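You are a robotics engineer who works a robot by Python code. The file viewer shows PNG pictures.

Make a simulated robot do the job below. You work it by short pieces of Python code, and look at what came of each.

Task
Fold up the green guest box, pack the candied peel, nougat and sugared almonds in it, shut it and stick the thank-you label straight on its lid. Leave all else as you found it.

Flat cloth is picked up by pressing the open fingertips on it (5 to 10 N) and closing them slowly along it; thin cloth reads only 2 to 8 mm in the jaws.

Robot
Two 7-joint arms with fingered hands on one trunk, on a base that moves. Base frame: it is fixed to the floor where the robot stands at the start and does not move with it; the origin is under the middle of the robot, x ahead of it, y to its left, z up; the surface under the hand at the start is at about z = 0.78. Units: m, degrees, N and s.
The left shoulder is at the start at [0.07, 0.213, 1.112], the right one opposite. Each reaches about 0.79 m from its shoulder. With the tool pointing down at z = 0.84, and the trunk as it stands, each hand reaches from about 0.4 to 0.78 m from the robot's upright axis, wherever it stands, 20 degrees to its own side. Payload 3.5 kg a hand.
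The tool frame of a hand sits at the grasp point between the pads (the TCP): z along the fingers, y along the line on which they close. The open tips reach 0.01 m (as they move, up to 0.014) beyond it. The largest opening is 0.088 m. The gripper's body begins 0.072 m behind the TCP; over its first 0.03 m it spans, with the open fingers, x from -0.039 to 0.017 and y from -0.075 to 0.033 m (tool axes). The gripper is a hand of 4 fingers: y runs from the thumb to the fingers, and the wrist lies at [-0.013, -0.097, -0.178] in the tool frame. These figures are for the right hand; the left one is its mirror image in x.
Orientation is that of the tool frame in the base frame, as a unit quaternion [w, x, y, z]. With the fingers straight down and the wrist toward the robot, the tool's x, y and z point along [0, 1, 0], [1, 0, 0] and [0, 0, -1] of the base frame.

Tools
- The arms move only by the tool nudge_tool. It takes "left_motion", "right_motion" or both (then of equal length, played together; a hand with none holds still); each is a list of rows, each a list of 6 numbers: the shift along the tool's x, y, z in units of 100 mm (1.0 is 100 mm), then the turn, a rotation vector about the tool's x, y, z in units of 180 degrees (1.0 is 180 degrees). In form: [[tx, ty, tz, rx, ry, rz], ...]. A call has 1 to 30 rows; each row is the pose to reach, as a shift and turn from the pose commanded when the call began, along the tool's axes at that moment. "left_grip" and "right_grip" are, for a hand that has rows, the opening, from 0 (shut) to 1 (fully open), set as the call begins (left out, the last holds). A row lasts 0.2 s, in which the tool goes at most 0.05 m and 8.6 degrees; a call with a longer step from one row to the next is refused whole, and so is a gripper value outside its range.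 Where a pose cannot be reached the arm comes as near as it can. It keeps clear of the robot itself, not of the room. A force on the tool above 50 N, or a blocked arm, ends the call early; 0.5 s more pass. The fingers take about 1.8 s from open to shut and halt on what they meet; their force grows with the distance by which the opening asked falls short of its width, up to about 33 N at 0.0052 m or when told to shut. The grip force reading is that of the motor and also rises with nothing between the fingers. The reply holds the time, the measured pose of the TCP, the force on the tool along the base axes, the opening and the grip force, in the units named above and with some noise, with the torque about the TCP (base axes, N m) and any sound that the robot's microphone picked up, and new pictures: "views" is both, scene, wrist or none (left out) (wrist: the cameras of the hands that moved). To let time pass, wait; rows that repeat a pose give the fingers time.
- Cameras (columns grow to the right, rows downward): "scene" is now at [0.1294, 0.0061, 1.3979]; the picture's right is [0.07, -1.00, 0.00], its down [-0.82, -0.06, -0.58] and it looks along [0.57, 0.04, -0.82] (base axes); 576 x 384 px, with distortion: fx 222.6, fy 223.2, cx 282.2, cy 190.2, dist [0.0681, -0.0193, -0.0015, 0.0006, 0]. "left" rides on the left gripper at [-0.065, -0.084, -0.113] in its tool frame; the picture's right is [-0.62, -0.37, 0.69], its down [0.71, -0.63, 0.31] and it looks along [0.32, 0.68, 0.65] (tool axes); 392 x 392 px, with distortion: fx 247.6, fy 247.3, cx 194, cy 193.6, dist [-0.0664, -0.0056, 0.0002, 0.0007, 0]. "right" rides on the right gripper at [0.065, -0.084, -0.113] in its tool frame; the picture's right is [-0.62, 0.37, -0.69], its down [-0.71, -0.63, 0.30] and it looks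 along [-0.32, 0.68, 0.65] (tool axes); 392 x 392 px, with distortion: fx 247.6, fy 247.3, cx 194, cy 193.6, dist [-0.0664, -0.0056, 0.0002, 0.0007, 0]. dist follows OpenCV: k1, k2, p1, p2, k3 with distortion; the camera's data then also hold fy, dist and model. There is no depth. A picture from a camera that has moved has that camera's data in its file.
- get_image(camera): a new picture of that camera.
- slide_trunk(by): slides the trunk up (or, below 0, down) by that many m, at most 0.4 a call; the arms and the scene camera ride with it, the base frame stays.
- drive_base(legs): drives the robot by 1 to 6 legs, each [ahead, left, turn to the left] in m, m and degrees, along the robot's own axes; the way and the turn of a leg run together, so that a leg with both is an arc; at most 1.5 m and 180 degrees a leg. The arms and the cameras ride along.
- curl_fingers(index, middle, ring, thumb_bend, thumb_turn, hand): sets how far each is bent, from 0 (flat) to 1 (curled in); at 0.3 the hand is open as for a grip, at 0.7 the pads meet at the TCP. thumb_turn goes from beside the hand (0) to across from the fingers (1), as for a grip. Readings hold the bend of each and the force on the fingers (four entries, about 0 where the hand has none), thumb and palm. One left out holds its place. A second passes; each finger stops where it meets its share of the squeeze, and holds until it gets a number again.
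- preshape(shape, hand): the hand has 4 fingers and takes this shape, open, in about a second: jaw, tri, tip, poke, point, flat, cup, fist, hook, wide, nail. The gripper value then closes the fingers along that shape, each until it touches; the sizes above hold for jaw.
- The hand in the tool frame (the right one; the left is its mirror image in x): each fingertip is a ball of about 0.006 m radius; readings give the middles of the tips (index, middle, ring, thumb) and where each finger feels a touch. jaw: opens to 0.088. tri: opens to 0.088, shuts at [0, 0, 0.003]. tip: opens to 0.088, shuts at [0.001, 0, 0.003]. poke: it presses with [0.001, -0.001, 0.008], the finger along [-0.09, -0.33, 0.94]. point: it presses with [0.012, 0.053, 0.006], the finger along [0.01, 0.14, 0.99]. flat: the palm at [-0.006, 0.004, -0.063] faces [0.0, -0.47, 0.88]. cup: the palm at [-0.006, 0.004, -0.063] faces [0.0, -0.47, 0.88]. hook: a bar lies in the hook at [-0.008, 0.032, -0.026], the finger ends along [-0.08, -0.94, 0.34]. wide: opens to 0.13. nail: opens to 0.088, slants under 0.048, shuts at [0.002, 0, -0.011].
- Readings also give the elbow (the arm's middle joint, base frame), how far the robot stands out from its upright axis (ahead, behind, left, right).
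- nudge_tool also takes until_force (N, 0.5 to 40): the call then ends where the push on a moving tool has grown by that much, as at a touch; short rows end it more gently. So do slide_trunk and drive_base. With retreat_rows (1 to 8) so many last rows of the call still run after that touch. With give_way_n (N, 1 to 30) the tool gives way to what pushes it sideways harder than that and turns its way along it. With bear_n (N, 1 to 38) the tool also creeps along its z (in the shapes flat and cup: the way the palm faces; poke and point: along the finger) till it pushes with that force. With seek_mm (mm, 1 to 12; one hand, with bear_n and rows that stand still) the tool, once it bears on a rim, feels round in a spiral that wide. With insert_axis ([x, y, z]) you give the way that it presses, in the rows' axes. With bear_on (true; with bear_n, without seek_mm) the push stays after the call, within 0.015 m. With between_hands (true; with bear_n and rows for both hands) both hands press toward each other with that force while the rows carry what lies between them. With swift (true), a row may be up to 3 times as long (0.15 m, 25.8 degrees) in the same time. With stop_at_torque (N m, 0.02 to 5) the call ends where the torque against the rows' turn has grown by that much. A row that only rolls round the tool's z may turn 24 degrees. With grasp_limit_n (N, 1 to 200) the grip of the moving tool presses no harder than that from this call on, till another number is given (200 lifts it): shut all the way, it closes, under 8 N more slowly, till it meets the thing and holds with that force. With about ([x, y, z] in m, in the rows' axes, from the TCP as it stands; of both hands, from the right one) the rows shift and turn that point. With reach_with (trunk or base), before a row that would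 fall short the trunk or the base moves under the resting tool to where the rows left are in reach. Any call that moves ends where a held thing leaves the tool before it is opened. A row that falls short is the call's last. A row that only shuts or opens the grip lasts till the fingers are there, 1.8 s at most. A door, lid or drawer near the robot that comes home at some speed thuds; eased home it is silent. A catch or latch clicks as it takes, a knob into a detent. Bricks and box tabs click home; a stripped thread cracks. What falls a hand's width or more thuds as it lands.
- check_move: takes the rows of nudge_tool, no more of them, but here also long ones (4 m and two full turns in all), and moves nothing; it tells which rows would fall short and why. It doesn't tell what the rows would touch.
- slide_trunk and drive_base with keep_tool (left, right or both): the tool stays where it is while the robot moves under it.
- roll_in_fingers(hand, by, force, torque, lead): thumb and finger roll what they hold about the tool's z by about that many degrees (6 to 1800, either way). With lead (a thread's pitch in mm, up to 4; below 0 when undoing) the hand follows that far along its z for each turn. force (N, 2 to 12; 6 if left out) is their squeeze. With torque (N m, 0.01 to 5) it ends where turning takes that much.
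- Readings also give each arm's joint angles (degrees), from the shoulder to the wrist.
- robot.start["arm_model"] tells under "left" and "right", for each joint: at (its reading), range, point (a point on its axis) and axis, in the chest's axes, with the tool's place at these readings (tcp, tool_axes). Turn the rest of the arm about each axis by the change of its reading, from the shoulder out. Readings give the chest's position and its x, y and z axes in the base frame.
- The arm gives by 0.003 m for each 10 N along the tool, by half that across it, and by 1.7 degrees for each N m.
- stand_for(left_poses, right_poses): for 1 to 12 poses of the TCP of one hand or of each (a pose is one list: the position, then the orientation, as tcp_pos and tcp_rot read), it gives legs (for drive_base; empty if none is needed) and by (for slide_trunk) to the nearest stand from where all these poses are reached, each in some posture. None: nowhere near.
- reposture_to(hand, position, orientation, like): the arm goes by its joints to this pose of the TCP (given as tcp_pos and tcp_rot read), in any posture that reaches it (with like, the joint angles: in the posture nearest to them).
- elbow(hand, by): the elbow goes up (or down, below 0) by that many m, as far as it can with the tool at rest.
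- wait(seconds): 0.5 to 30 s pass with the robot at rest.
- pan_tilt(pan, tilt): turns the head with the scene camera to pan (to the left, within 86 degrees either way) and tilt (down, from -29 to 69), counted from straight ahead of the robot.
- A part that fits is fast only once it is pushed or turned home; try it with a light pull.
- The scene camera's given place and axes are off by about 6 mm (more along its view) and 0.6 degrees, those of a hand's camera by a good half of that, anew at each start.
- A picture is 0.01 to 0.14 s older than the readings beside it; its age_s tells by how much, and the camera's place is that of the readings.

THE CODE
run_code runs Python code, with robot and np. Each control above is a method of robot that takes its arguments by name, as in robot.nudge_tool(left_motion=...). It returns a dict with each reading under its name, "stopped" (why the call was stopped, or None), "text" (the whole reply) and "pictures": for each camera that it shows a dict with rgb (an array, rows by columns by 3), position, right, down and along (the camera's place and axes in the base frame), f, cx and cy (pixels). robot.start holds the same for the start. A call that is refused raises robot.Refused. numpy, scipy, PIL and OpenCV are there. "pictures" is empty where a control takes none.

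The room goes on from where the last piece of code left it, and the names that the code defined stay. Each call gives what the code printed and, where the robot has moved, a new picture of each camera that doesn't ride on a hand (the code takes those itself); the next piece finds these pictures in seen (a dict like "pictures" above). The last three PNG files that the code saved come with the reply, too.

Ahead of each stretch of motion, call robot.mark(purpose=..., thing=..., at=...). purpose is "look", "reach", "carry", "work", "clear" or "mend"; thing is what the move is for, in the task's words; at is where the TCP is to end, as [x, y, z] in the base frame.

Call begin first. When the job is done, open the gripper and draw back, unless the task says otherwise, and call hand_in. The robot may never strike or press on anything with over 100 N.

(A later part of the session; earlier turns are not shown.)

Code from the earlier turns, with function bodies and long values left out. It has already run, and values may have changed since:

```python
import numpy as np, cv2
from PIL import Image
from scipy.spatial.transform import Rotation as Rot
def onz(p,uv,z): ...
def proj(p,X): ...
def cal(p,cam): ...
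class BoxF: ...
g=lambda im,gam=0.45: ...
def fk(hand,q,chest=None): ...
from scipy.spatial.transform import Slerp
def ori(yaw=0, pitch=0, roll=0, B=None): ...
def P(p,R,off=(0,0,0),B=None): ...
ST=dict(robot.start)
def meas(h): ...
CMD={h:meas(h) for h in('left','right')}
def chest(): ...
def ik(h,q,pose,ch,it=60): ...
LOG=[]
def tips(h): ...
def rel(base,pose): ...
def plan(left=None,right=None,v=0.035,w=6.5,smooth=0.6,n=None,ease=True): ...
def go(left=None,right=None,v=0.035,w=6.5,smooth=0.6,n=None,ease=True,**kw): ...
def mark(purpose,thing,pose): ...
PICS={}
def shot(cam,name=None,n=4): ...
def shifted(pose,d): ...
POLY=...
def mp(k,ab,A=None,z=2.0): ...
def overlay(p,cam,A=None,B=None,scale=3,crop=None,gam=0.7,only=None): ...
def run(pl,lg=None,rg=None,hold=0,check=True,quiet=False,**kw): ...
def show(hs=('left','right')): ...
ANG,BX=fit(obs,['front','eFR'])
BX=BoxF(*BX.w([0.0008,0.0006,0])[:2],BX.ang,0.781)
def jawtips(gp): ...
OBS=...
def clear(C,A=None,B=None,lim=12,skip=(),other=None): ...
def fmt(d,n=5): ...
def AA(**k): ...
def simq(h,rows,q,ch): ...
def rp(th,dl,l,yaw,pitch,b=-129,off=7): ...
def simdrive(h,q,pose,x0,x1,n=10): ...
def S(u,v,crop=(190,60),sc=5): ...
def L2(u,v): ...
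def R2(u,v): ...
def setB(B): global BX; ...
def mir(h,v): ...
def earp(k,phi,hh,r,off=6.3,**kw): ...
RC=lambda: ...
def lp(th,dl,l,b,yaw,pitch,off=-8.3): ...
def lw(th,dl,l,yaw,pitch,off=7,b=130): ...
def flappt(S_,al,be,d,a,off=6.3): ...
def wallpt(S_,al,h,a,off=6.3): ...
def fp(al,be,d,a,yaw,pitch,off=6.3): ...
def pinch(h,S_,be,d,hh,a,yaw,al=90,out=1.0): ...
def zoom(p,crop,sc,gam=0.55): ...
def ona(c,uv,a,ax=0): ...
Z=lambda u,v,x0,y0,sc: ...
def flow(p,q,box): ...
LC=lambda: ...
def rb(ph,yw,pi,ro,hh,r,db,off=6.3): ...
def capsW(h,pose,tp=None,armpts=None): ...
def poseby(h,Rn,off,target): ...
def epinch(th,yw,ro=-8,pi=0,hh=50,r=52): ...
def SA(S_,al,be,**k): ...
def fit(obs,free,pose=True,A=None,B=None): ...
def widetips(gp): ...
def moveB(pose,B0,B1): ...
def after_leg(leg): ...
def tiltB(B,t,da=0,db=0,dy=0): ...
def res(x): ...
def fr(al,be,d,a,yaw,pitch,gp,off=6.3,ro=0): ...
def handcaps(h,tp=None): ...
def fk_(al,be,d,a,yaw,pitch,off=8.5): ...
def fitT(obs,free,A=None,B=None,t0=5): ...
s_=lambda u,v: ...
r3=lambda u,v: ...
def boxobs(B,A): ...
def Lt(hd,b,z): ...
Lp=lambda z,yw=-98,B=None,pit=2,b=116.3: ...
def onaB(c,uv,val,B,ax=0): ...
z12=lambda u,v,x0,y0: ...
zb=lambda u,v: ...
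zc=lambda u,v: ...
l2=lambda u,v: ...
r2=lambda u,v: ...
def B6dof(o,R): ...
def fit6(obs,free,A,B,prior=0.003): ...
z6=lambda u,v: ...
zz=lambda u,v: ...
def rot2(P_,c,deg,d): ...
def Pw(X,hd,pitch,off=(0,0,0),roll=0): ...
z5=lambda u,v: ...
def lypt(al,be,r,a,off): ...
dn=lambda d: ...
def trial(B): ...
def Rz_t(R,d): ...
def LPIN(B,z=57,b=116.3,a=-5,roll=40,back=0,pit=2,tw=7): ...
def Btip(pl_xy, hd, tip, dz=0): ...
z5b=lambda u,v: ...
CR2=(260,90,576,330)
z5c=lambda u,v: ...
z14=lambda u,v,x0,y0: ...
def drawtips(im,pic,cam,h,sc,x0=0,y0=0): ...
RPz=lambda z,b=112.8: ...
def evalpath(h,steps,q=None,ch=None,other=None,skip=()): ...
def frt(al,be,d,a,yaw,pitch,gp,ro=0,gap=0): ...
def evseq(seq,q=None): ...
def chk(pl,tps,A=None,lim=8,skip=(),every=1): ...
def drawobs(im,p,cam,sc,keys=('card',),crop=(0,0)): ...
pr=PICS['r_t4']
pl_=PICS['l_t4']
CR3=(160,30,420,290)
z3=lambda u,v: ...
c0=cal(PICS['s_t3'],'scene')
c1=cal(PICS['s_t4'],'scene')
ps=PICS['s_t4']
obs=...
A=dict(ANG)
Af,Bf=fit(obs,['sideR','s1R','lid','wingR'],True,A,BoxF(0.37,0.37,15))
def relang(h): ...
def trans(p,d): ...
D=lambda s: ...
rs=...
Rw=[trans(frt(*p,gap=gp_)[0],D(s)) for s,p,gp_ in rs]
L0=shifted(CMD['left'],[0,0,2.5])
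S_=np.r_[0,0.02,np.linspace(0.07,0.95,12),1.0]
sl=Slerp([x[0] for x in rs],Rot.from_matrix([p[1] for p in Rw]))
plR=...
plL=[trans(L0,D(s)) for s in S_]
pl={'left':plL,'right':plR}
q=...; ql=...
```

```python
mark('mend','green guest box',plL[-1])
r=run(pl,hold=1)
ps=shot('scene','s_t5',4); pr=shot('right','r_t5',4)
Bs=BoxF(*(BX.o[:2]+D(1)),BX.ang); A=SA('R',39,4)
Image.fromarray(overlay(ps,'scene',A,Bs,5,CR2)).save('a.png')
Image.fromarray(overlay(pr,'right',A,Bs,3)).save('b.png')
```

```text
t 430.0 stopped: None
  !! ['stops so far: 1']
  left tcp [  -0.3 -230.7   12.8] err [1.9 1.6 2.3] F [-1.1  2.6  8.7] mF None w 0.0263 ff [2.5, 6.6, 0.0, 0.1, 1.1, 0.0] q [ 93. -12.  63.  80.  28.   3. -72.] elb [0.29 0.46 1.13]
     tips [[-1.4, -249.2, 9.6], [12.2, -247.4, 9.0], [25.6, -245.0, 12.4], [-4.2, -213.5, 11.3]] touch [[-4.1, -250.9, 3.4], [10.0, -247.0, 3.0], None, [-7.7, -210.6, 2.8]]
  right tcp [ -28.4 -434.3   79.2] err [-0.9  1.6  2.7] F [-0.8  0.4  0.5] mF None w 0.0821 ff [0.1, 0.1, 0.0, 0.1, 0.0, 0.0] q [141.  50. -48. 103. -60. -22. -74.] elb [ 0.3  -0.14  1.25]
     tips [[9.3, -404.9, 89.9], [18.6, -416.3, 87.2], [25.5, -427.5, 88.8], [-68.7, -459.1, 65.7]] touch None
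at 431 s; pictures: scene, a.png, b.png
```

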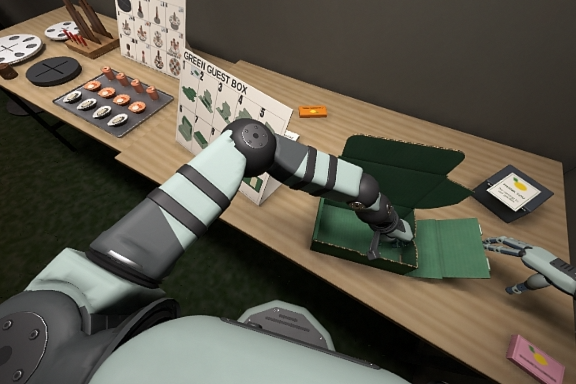

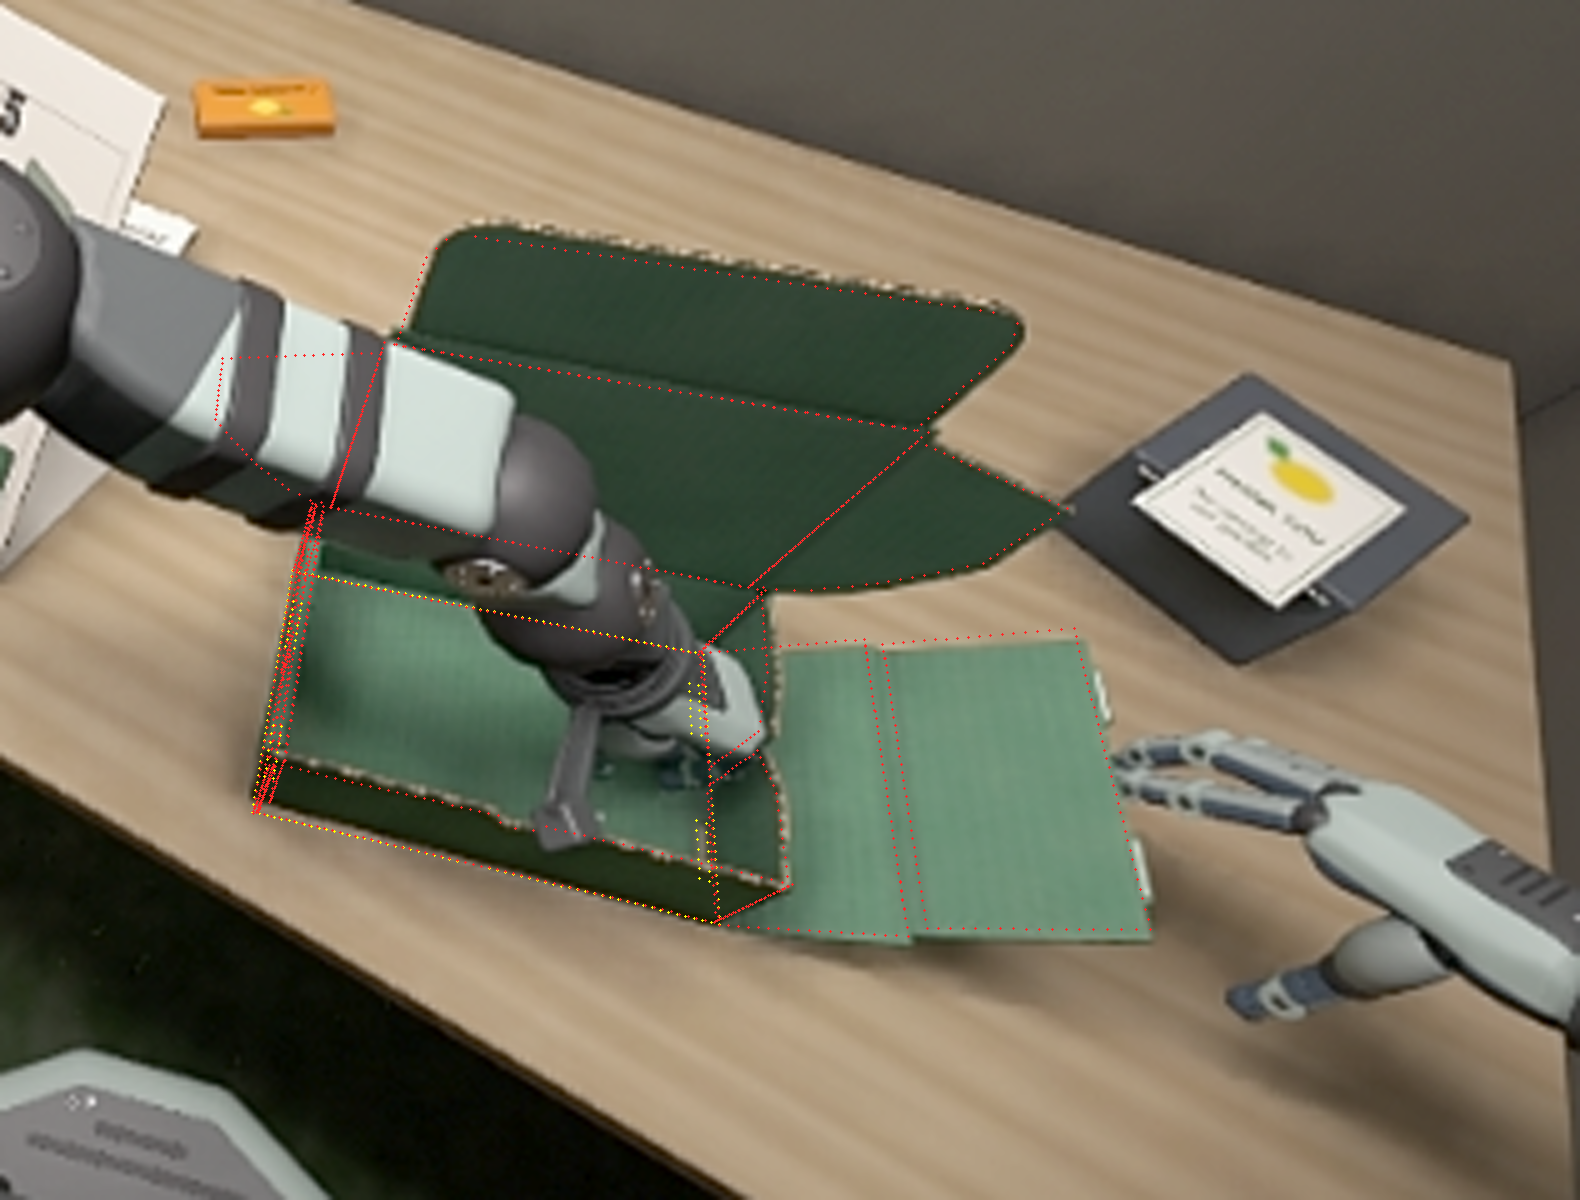

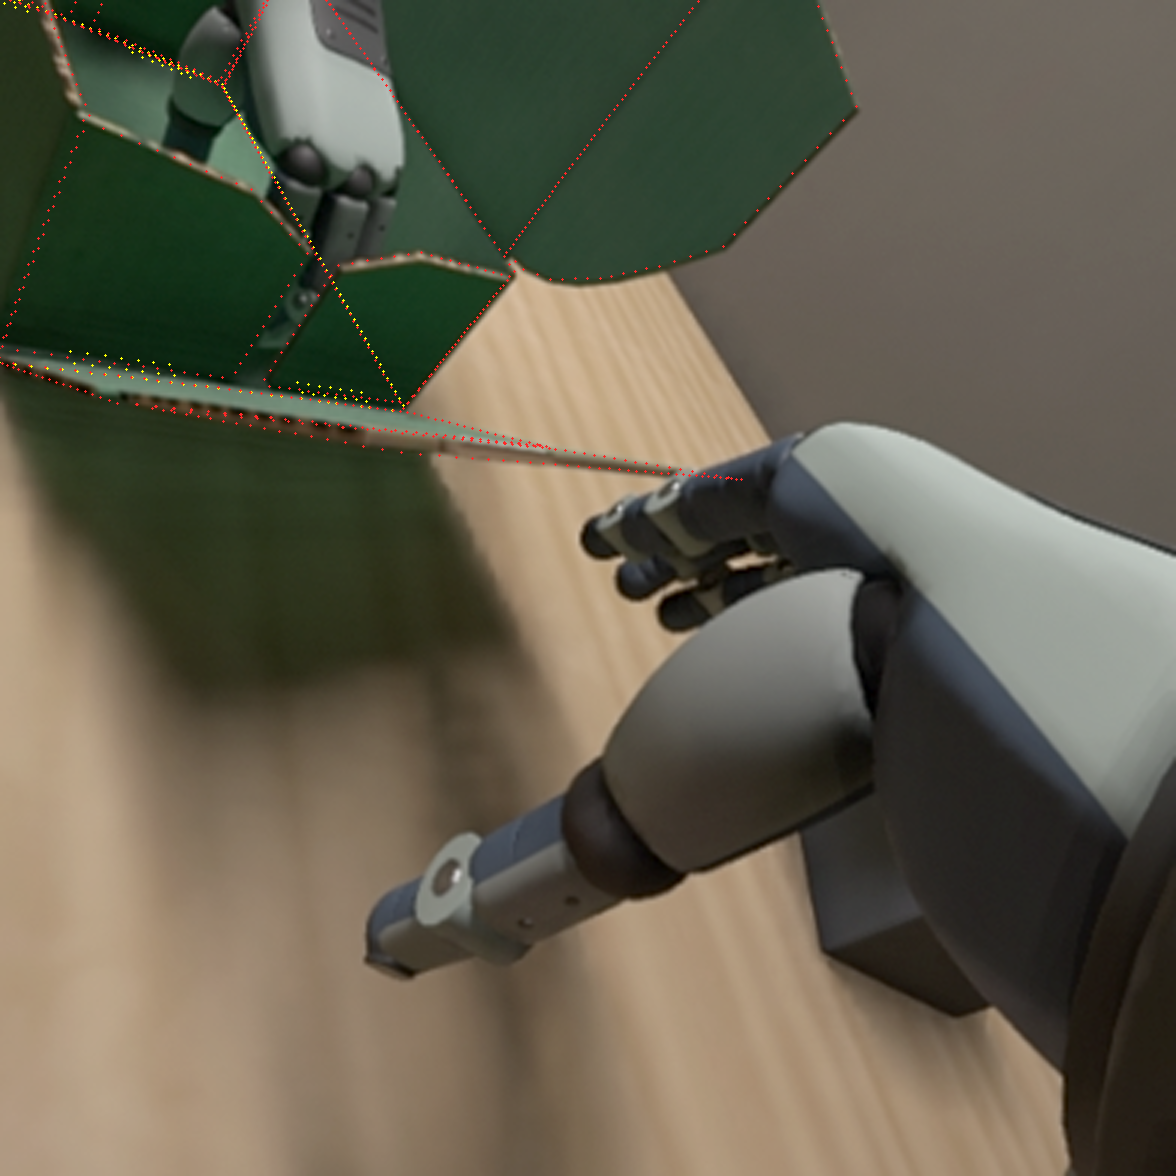

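```python
ps=PICS['s_t5']; pr=PICS['r_t5']
obs=[(ps,'scene','base',(-77,120,0),z5c(253,797)),(ps,'scene','front',(-155,-117.5,0),z5c(787,887)),(ps,'scene','front',(-155,117.5,0),z5c(273,752)),(ps,'scene','base',(-77,-120,0),z5c(720,923)),
(ps,'scene','s2R',(-70.5,-281),z5c(1153,940)),(ps,'scene','s2R',(70.5,-281),z5c(1087,640)),(ps,'scene','sideR',(77.5,-198),z5c(872,647)),(ps,'scene','sideR',(-77.5,-198),z5c(912,944)),
(ps,'scene','wingR',(274,-179),z5c(1076,511)),(ps,'scene','lid',(305,109),z5c(392,328)),(ps,'scene','lid',(305,-109),z5c(937,428)),(ps,'scene','back',(156,-117.5),z5c(772,595)),
(pr,'right','base',(77,-120,1),r3(405,408)),(pr,'right','wingR',(274,-179),r3(858,110)),(pr,'right','wingR',(222,-179),r3(726,247)),(pr,'right','back',(153,-117.5,0),r3(514,275)),(pr,'right','front',(-155,-117.5,0),r3(76,105))]
A=dict(ANG); A['sideR']=38
Af,Bf=fit(obs,['sideR','s1R','lid','wingR','back'],True,A,Bs)
print(Bf.o,Bf.ang)
Af,Bf=fit(obs,['sideR','s1R','lid','wingR'],True,A,Bs)
print(Bf.o,Bf.ang)
setB(BoxF(Bf.o[0],Bf.o[1],Bf.ang)); ANG.update(Af)
l4=[l for l in LOG if abs(l['time_s']-426.3)<0.06][-1]
ch4=(np.array(l4['chest position']),np.array(l4['chest axes']).T); pts=fk('left',l4['left_joint angles'],ch4)[2]
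p=PICS['r_t4']; c=cal(p,'right'); im=cv2.resize(g(p['rgb'],0.6),None,fx=3,fy=3,interpolation=cv2.INTER_CUBIC)
for i,X in enumerate(pts[3:]):
    uv=proj(c,X[None])[0]; d=np.linalg.norm(X-np.array(c['position'])); print(i+3,X.round(3),uv*3,d)
    if uv[0]>-500:
        cv2.circle(im,(int(uv[0]*3),int(uv[1]*3)),3,(255,0,0),-1); cv2.circle(im,(int(uv[0]*3),int(uv[1]*3)),int(3*247*0.04/d),(255,255,0),1)
Image.fromarray(im).save('a.png')
```

```text
fit {'sideR': 35.6, 's1R': 4.2, 'lid': 0.4, 'wingR': 2.6, 'back': 91.1} dpose [ 2.6 -0.2 -1.5] res [1.  0.3 0.7 1.3 0.7 1.1 0.2 1.2 0.7 0.3 0.9 0.5 3.  0.6 0.5 1.9 0.4]
[0.41996511 0.22115774 0.78      ] 15.450056063888777
fit {'sideR': 35.7, 's1R': 4.0, 'lid': 2.0, 'wingR': 3.0} dpose [ 2.3 -0.1 -1.4] res [1.1 0.3 0.9 1.2 0.7 1.1 0.2 1.2 0.8 0.3 1.  0.6 3.  0.4 0.5 2.2 0.4]
[0.4197272  0.22114609 0.78      ] 15.487104103966262
3 [0.254 0.603 1.142] [745.23883593 -27.27313994] 0.6299638455866641
4 [0.329 0.427 1.028] [691.66604003 127.77813333] 0.42218502026386834
5 [0.339 0.384 0.97 ] [607.94385967 213.55198342] 0.37344456952586585
6 [0.356 0.355 0.927] [550.44717522 305.91865961] 0.34446367696891905
at 431 s; pictures: a.png
```

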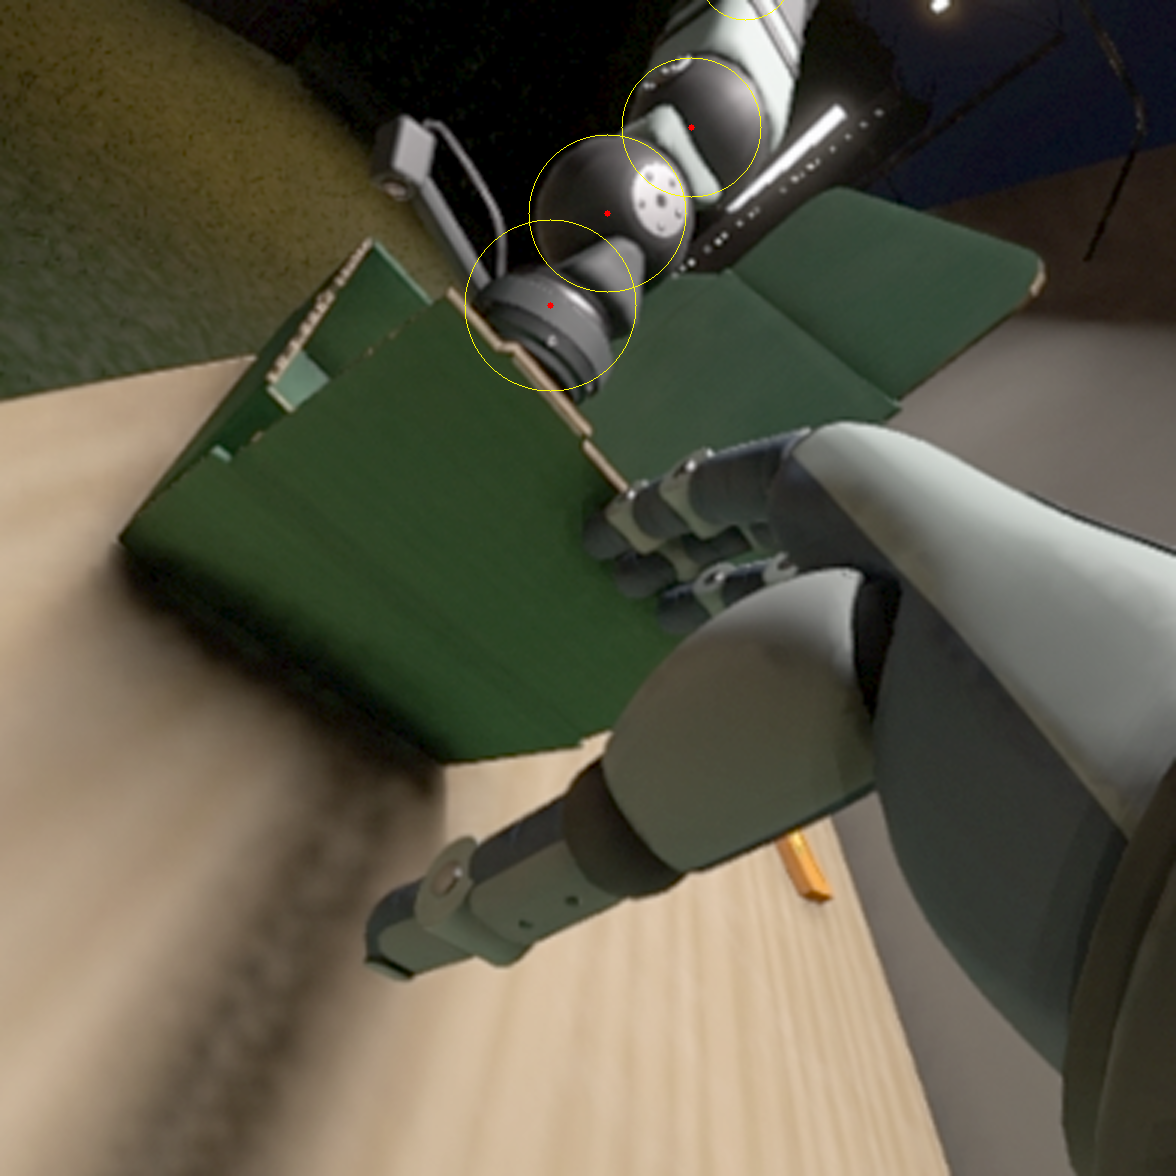

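```python
mtL=mir('left',jawtips(.3)[1])
def LPr(z,roll,a=27,b=2,yaw=-88): return P([a,b,z],ori(yaw,0,roll),mtL)
ql=np.array(ST['left_joint angles'])
for roll in (3,0,-3,-5,-7):
    p=LPr(9,roll); ql,e=ik('left',ql,p,chest()); pts=fk('left',ql,chest())[2]
    W=BX.b(p[0]+p[1]@np.array([0.013,-0.097,-0.178]))*1000; F4=BX.b(pts[4])*1000
    print(roll,ql.round(),'wrist',W.round(),'lid angle if touching %.1f'%np.degrees(np.arctan2(74.4-(W[0]+39),W[2]-80)),'ball2',F4.round(),'elb',(BX.b(pts[3])*1000).round(),fmt(clear(capsW('left',p,jawtips(.3),pts),SA('R',92,100,lid=-4),None,22,('base','table')),8))
print((BX.b(tips('left'))*1000).round(1),(BX.b(tips('right'))*1000).round(1))
print(fmt(clear(RC(),ANG,None,25)))
```

```text
3 [ 98.   3.  55.  90.  18.  -5. -88.] wrist [ 17. 118. 192.] lid angle if touching 9.1 ball2 [  6. 161. 249.] elb [-51. 340. 370.] wingL/fore1:19 s2R/palm:19 s2R/idx1:19 lid/fore1:20 s2R/mid1:20 s2R/ring1:20 wingL/wrist:20 lid/wrist:20
0 [ 98.   3.  55.  88.  18.  -9. -87.] wrist [ 27. 118. 192.] lid angle if touching 4.3 ball2 [ 14. 161. 249.] elb [-50. 340. 367.] wingL/fore1:10 lid/fore1:10 wingL/wrist:11 lid/wrist:11 lid/ring_:19 back/palm:19 s2R/idx1:19 s2R/palm:20
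-3 [ 97.   2.  56.  85.  19. -13. -86.] wrist [ 37. 119. 192.] lid angle if touching -0.6 ball2 [ 21. 161. 248.] elb [-50. 339. 363.] wingL/fore1:0 lid/fore1:1 wingL/wrist:2 lid/wrist:2 lid/ring_:12 back/palm:16 lid/palm:16 wingL/ring_:17
-5 [ 97.   2.  56.  84.  19. -16. -86.] wrist [ 43. 119. 191.] lid angle if touching -3.9 ball2 [ 26. 161. 247.] elb [-50. 338. 361.] wingL/fore1:-6 lid/fore1:-5 wingL/wrist:-4 lid/wrist:-4 lid/ring_:7 wingL/ring_:12 tuck/fore1:12 back/palm:14
-7 [ 96.   2.  56.  82.  19. -19. -85.] wrist [ 49. 119. 190.] lid angle if touching -7.1 ball2 [ 31. 161. 246.] elb [-50. 337. 358.] wingL/fore1:-13 lid/fore1:-11 wingL/wrist:-10 lid/wrist:-10 lid/ring_:2 wingL/ring_:8 tuck/fore1:8 tuck/wrist:11
[[ -8.6 -94.5   9.6]
 [  4.9 -92.4   9. ]
 [ 18.3 -89.7  12.4]
 [-12.4 -58.9  11.3]] [[   6.  -249.9   89.9]
 [  15.5 -261.1   87.2]
 [  22.7 -272.1   88.8]
 [ -70.7 -306.1   65.7]]
s2R/idx2:-1 s2R/idx3:-0 s2R/mid2:11 s2R/mid3:12 s2R/idx1:14
at 431 s; pictures: none, as the robot has not moved
```

```python
Lw=[shifted(CMD['left'],[0,3,12]),LPr(24,1.5,24,-15,-84),LPr(17,1.5),LPr(10,1.5)]
pl=plan(Lw,None,v=0.028,smooth=0.4)
chk(pl,{'left':jawtips(.3),'right':widetips(.68)},ANG,lim=8)
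mark('reach','floor of the guest box',Lw[-1])
r=run(pl,quiet=True)
rows=[LPr(10,1.5)]*4+[LPr(10,x) for x in (0,-1.7,-3.4,-5,-5,-5)]
mark('work','lid of the guest box',rows[-1])
r=run({'left':rows},bear_n=18,bear_on=True)
ps=shot('scene','s_t6',4); pr=shot('right','r_t6',4)
A=AA(lid=-4)
Image.fromarray(overlay(ps,'scene',A,BX,5,CR2)).save('a.png')
Image.fromarray(overlay(pr,'right',A,BX,3)).save('b.png')
pl_=shot('left','l_t6',4); Image.fromarray(overlay(pl_,'left',A,BX,3)).save('c.png')
```

```text
0  l e0.000 mg11 | l: eFR/idx1:3 eFR/idx2:5 base/mid3:6 base/idx3:7
1  l e0.000 mg15 | l: 
2  l e0.000 mg18 | l: 
3  l e0.000 mg22 | l: 
4  l e0.000 mg25 | l: wingL/fore1:6 lid/fore1:6
5  l e0.000 mg26 | l: base/idx3:2 base/mid3:2 base/th3:2 table/idx3:3
t 435.7 stopped: None
  !! ['stops so far: 1']
  left tcp [17.1 20.1 13.3] err [-0.   0.   5.5] F [-1.5  0.1 18.3] mF [-1.22  0.86 18.95] w 0.0241 ff [0.1, 8.9, 0.1, 0.0, 8.8, 0.0] q [ 96.   3.  58.  84.  21. -14. -87.] elb [0.28 0.54 1.14]
     tips [[12.5, -1.0, 9.6], [26.1, 1.4, 8.9], [39.9, 1.4, 11.3], [16.1, 41.2, 10.3]] touch [None, [29.7, 3.6, 2.8], None, [17.6, 44.2, 3.3]]
at 439 s; pictures: scene, a.png, b.png, c.png
```

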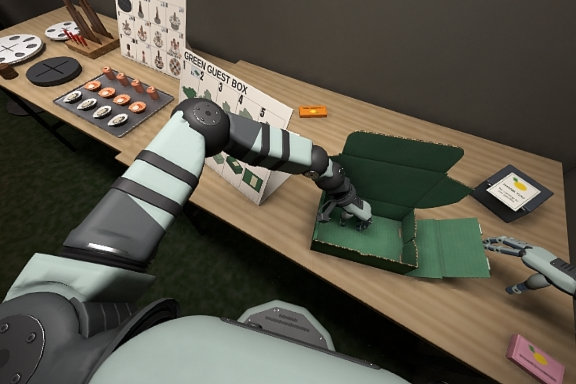

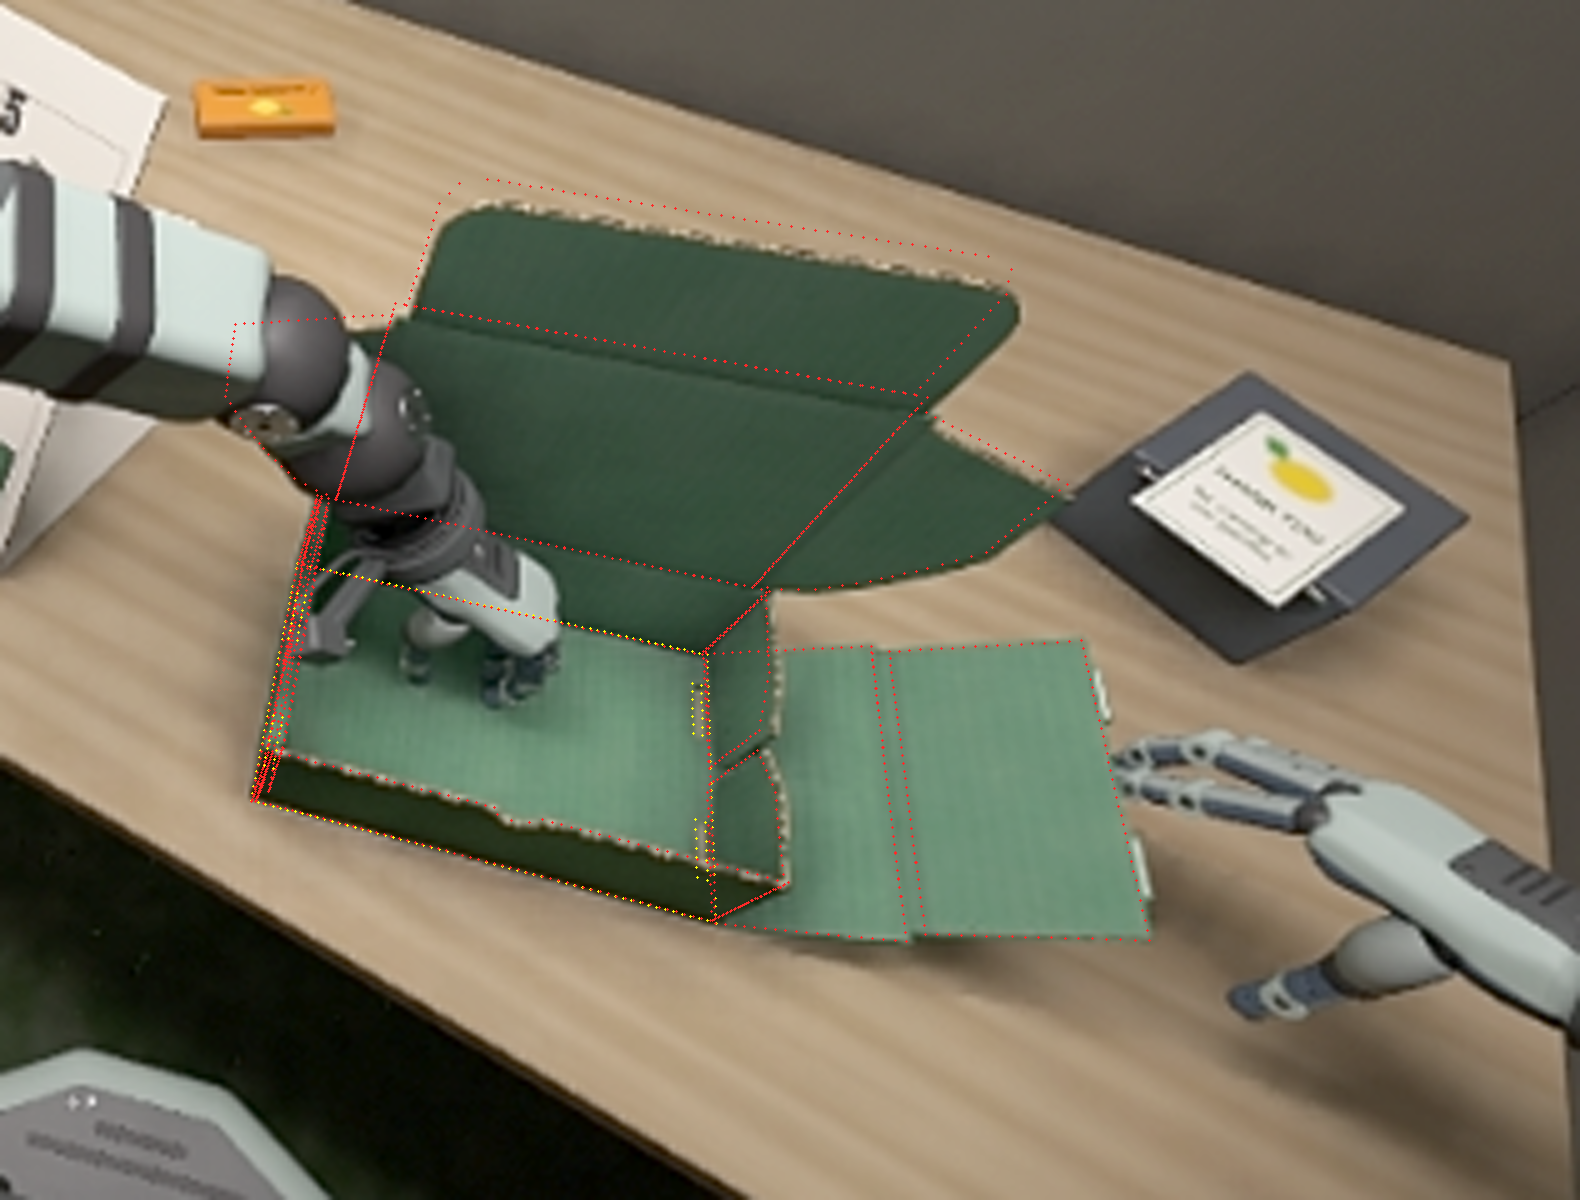

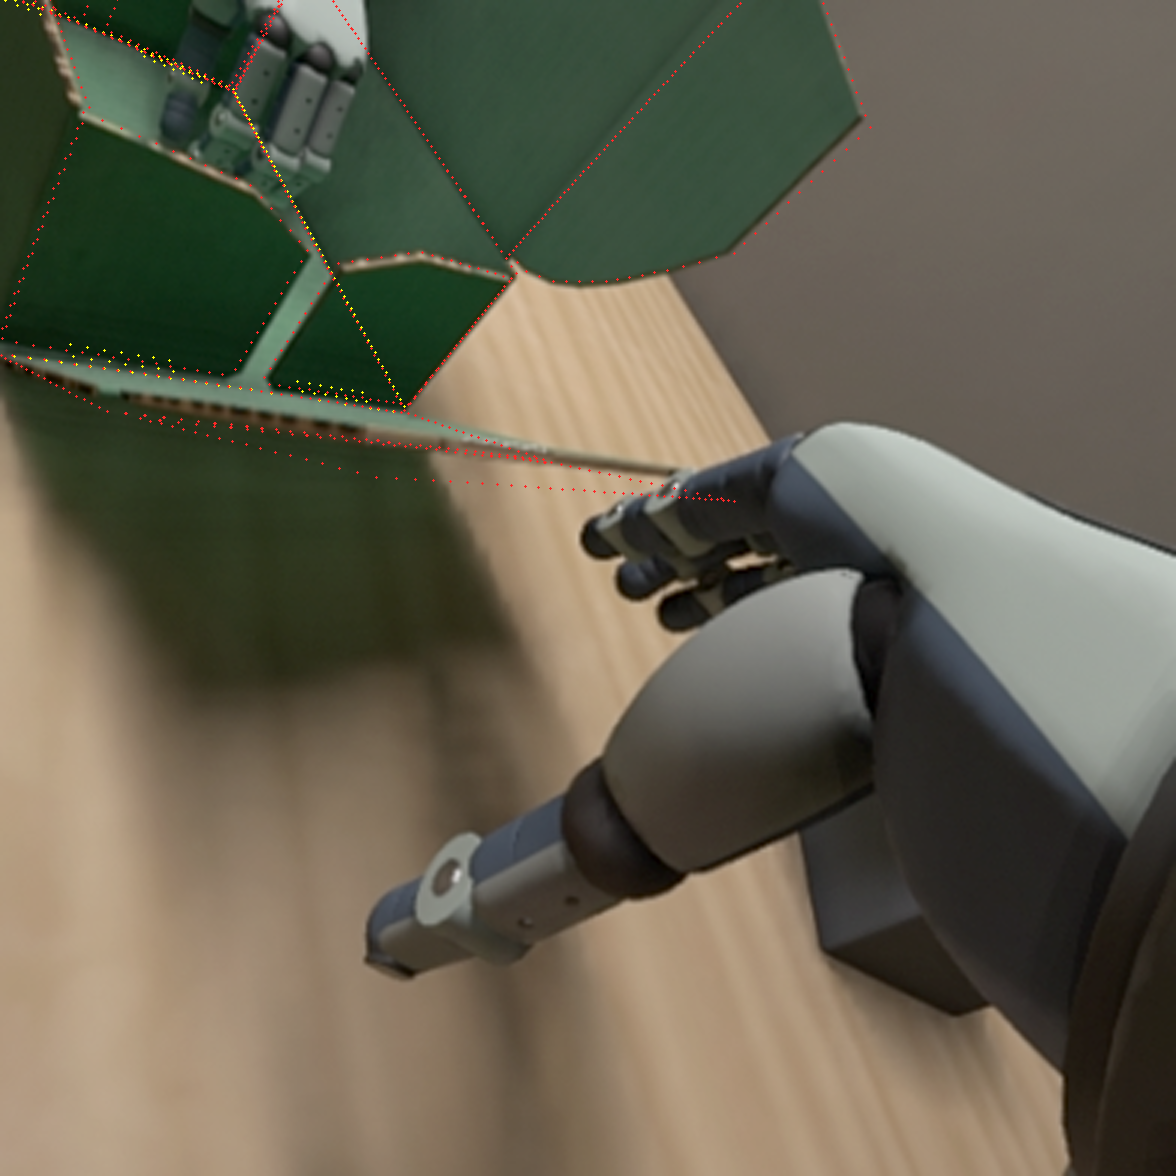

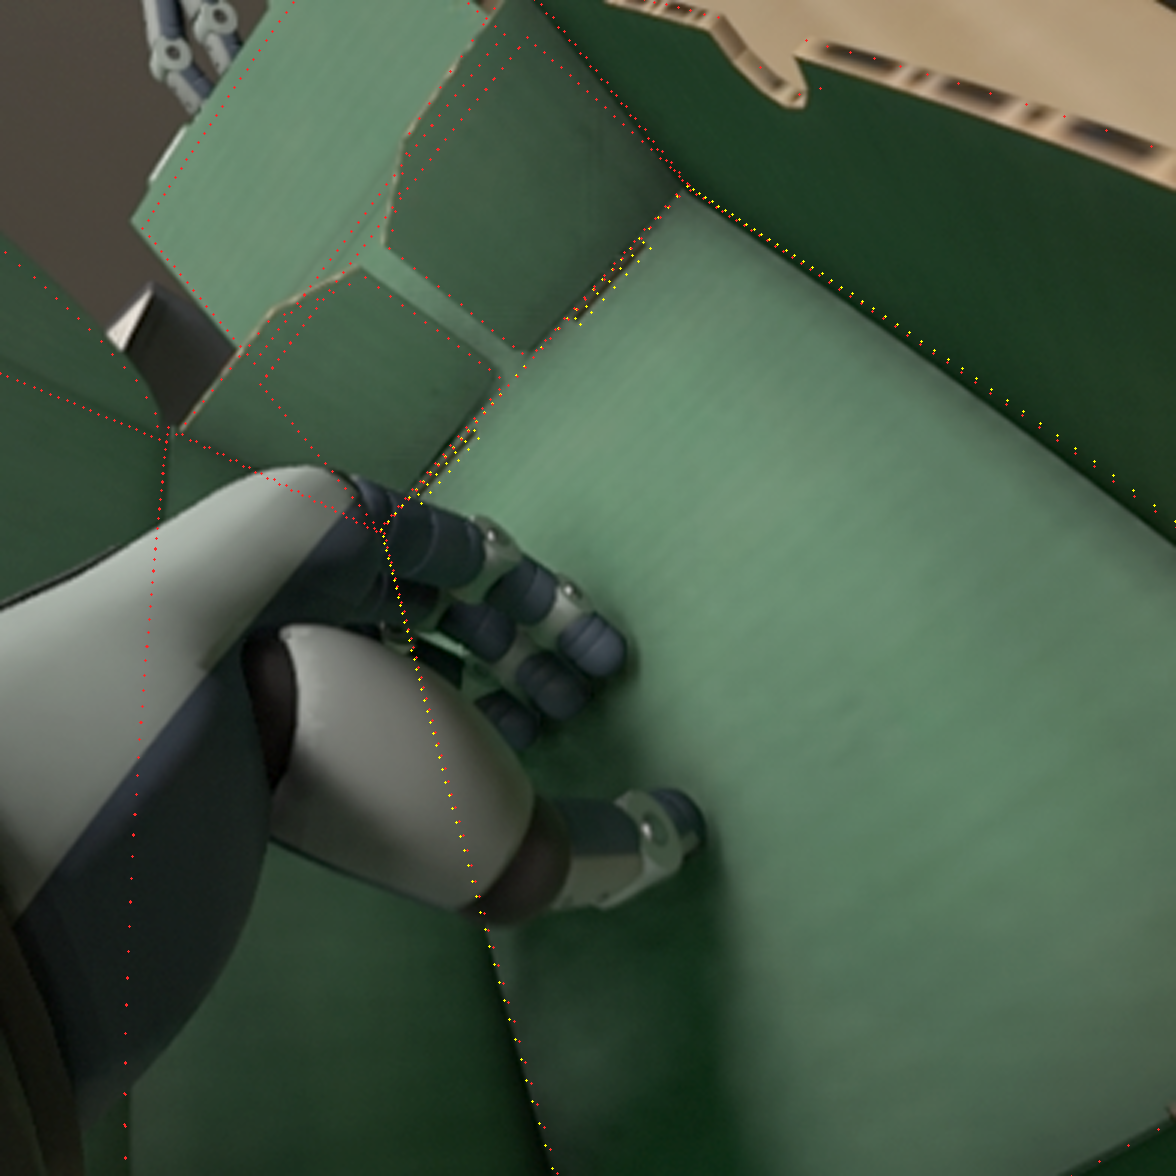

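```python
c=CMD['left']; piv=BX.b(c[0]+c[1]@(mtL/1000))*1000
rows=[LPr(piv[2],x,piv[0],piv[1]) for x in (-6.5,-7.8,-7.8)]
mark('work','lid of the guest box',rows[-1])
r=run({'left':rows},bear_n=18,bear_on=True,quiet=True)
ANG['lid']=-5
seq=[(42,4,69,6,38,16,.68,8),(52,4,67,6,48,19,.68,6),(63,6,65,6,60,22,.68,3),(74,8,63,6,70,24,.68,1)]
Rw=[frt(*p)[0] for p in seq]
mark('work','right side panel of the guest box',Rw[-1])
r=go(right=Rw,v=0.018)
show(['left'])
ps=shot('scene','s_t7',2); pr=shot('right','r_t7',2); pl_=shot('left','l_t7',2)
A=SA('R',76,4)
Image.fromarray(overlay(ps,'scene',A,BX,5,CR2)).save('a.png')
Image.fromarray(overlay(pr,'right',A,BX,3)).save('b.png')
Image.fromarray(overlay(pl_,'left',A,BX,3)).save('c.png')
```

```text
t 442.8 stopped: None
  !! ['stops so far: 1']
  right tcp [  -6.6 -202.6  127.7] err [-1.1  2.2  1.7] F [-0.7 -1.4  0. ] mF None w 0.0812 ff [0.6, 0.0, 0.1, 0.1, 0.0, 0.0] q [136.  46. -34.  96. -68. -42. -82.] elb [ 0.32 -0.12  1.24]
     tips [[4.2, -158.7, 144.1], [19.1, -162.0, 144.5], [30.8, -167.4, 147.8], [-22.0, -244.6, 107.0]] touch [[3.1, -151.0, 144.0], None, None, None]
t 442.8 stopped: None
  !! ['stops so far: 1']
  left tcp [19.1 20.3 13.6] err [ 0.1 -0.   6.1] F [-3.1  2.  19.3] mF None w 0.0272 ff [0.0, 19.7, 0.0, 0.0, 0.0, 0.0] q [ 94.   3.  58.  82.  21. -19. -87.] elb [0.28 0.54 1.13]
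     tips [[15.3, 1.2, 11.7], [27.8, 1.5, 9.2], [41.8, 1.5, 10.7], [18.3, 40.4, 11.5]] touch [None, [30.6, 3.2, 2.0], None, None]
at 443 s; pictures: scene, a.png, b.png, c.png
```

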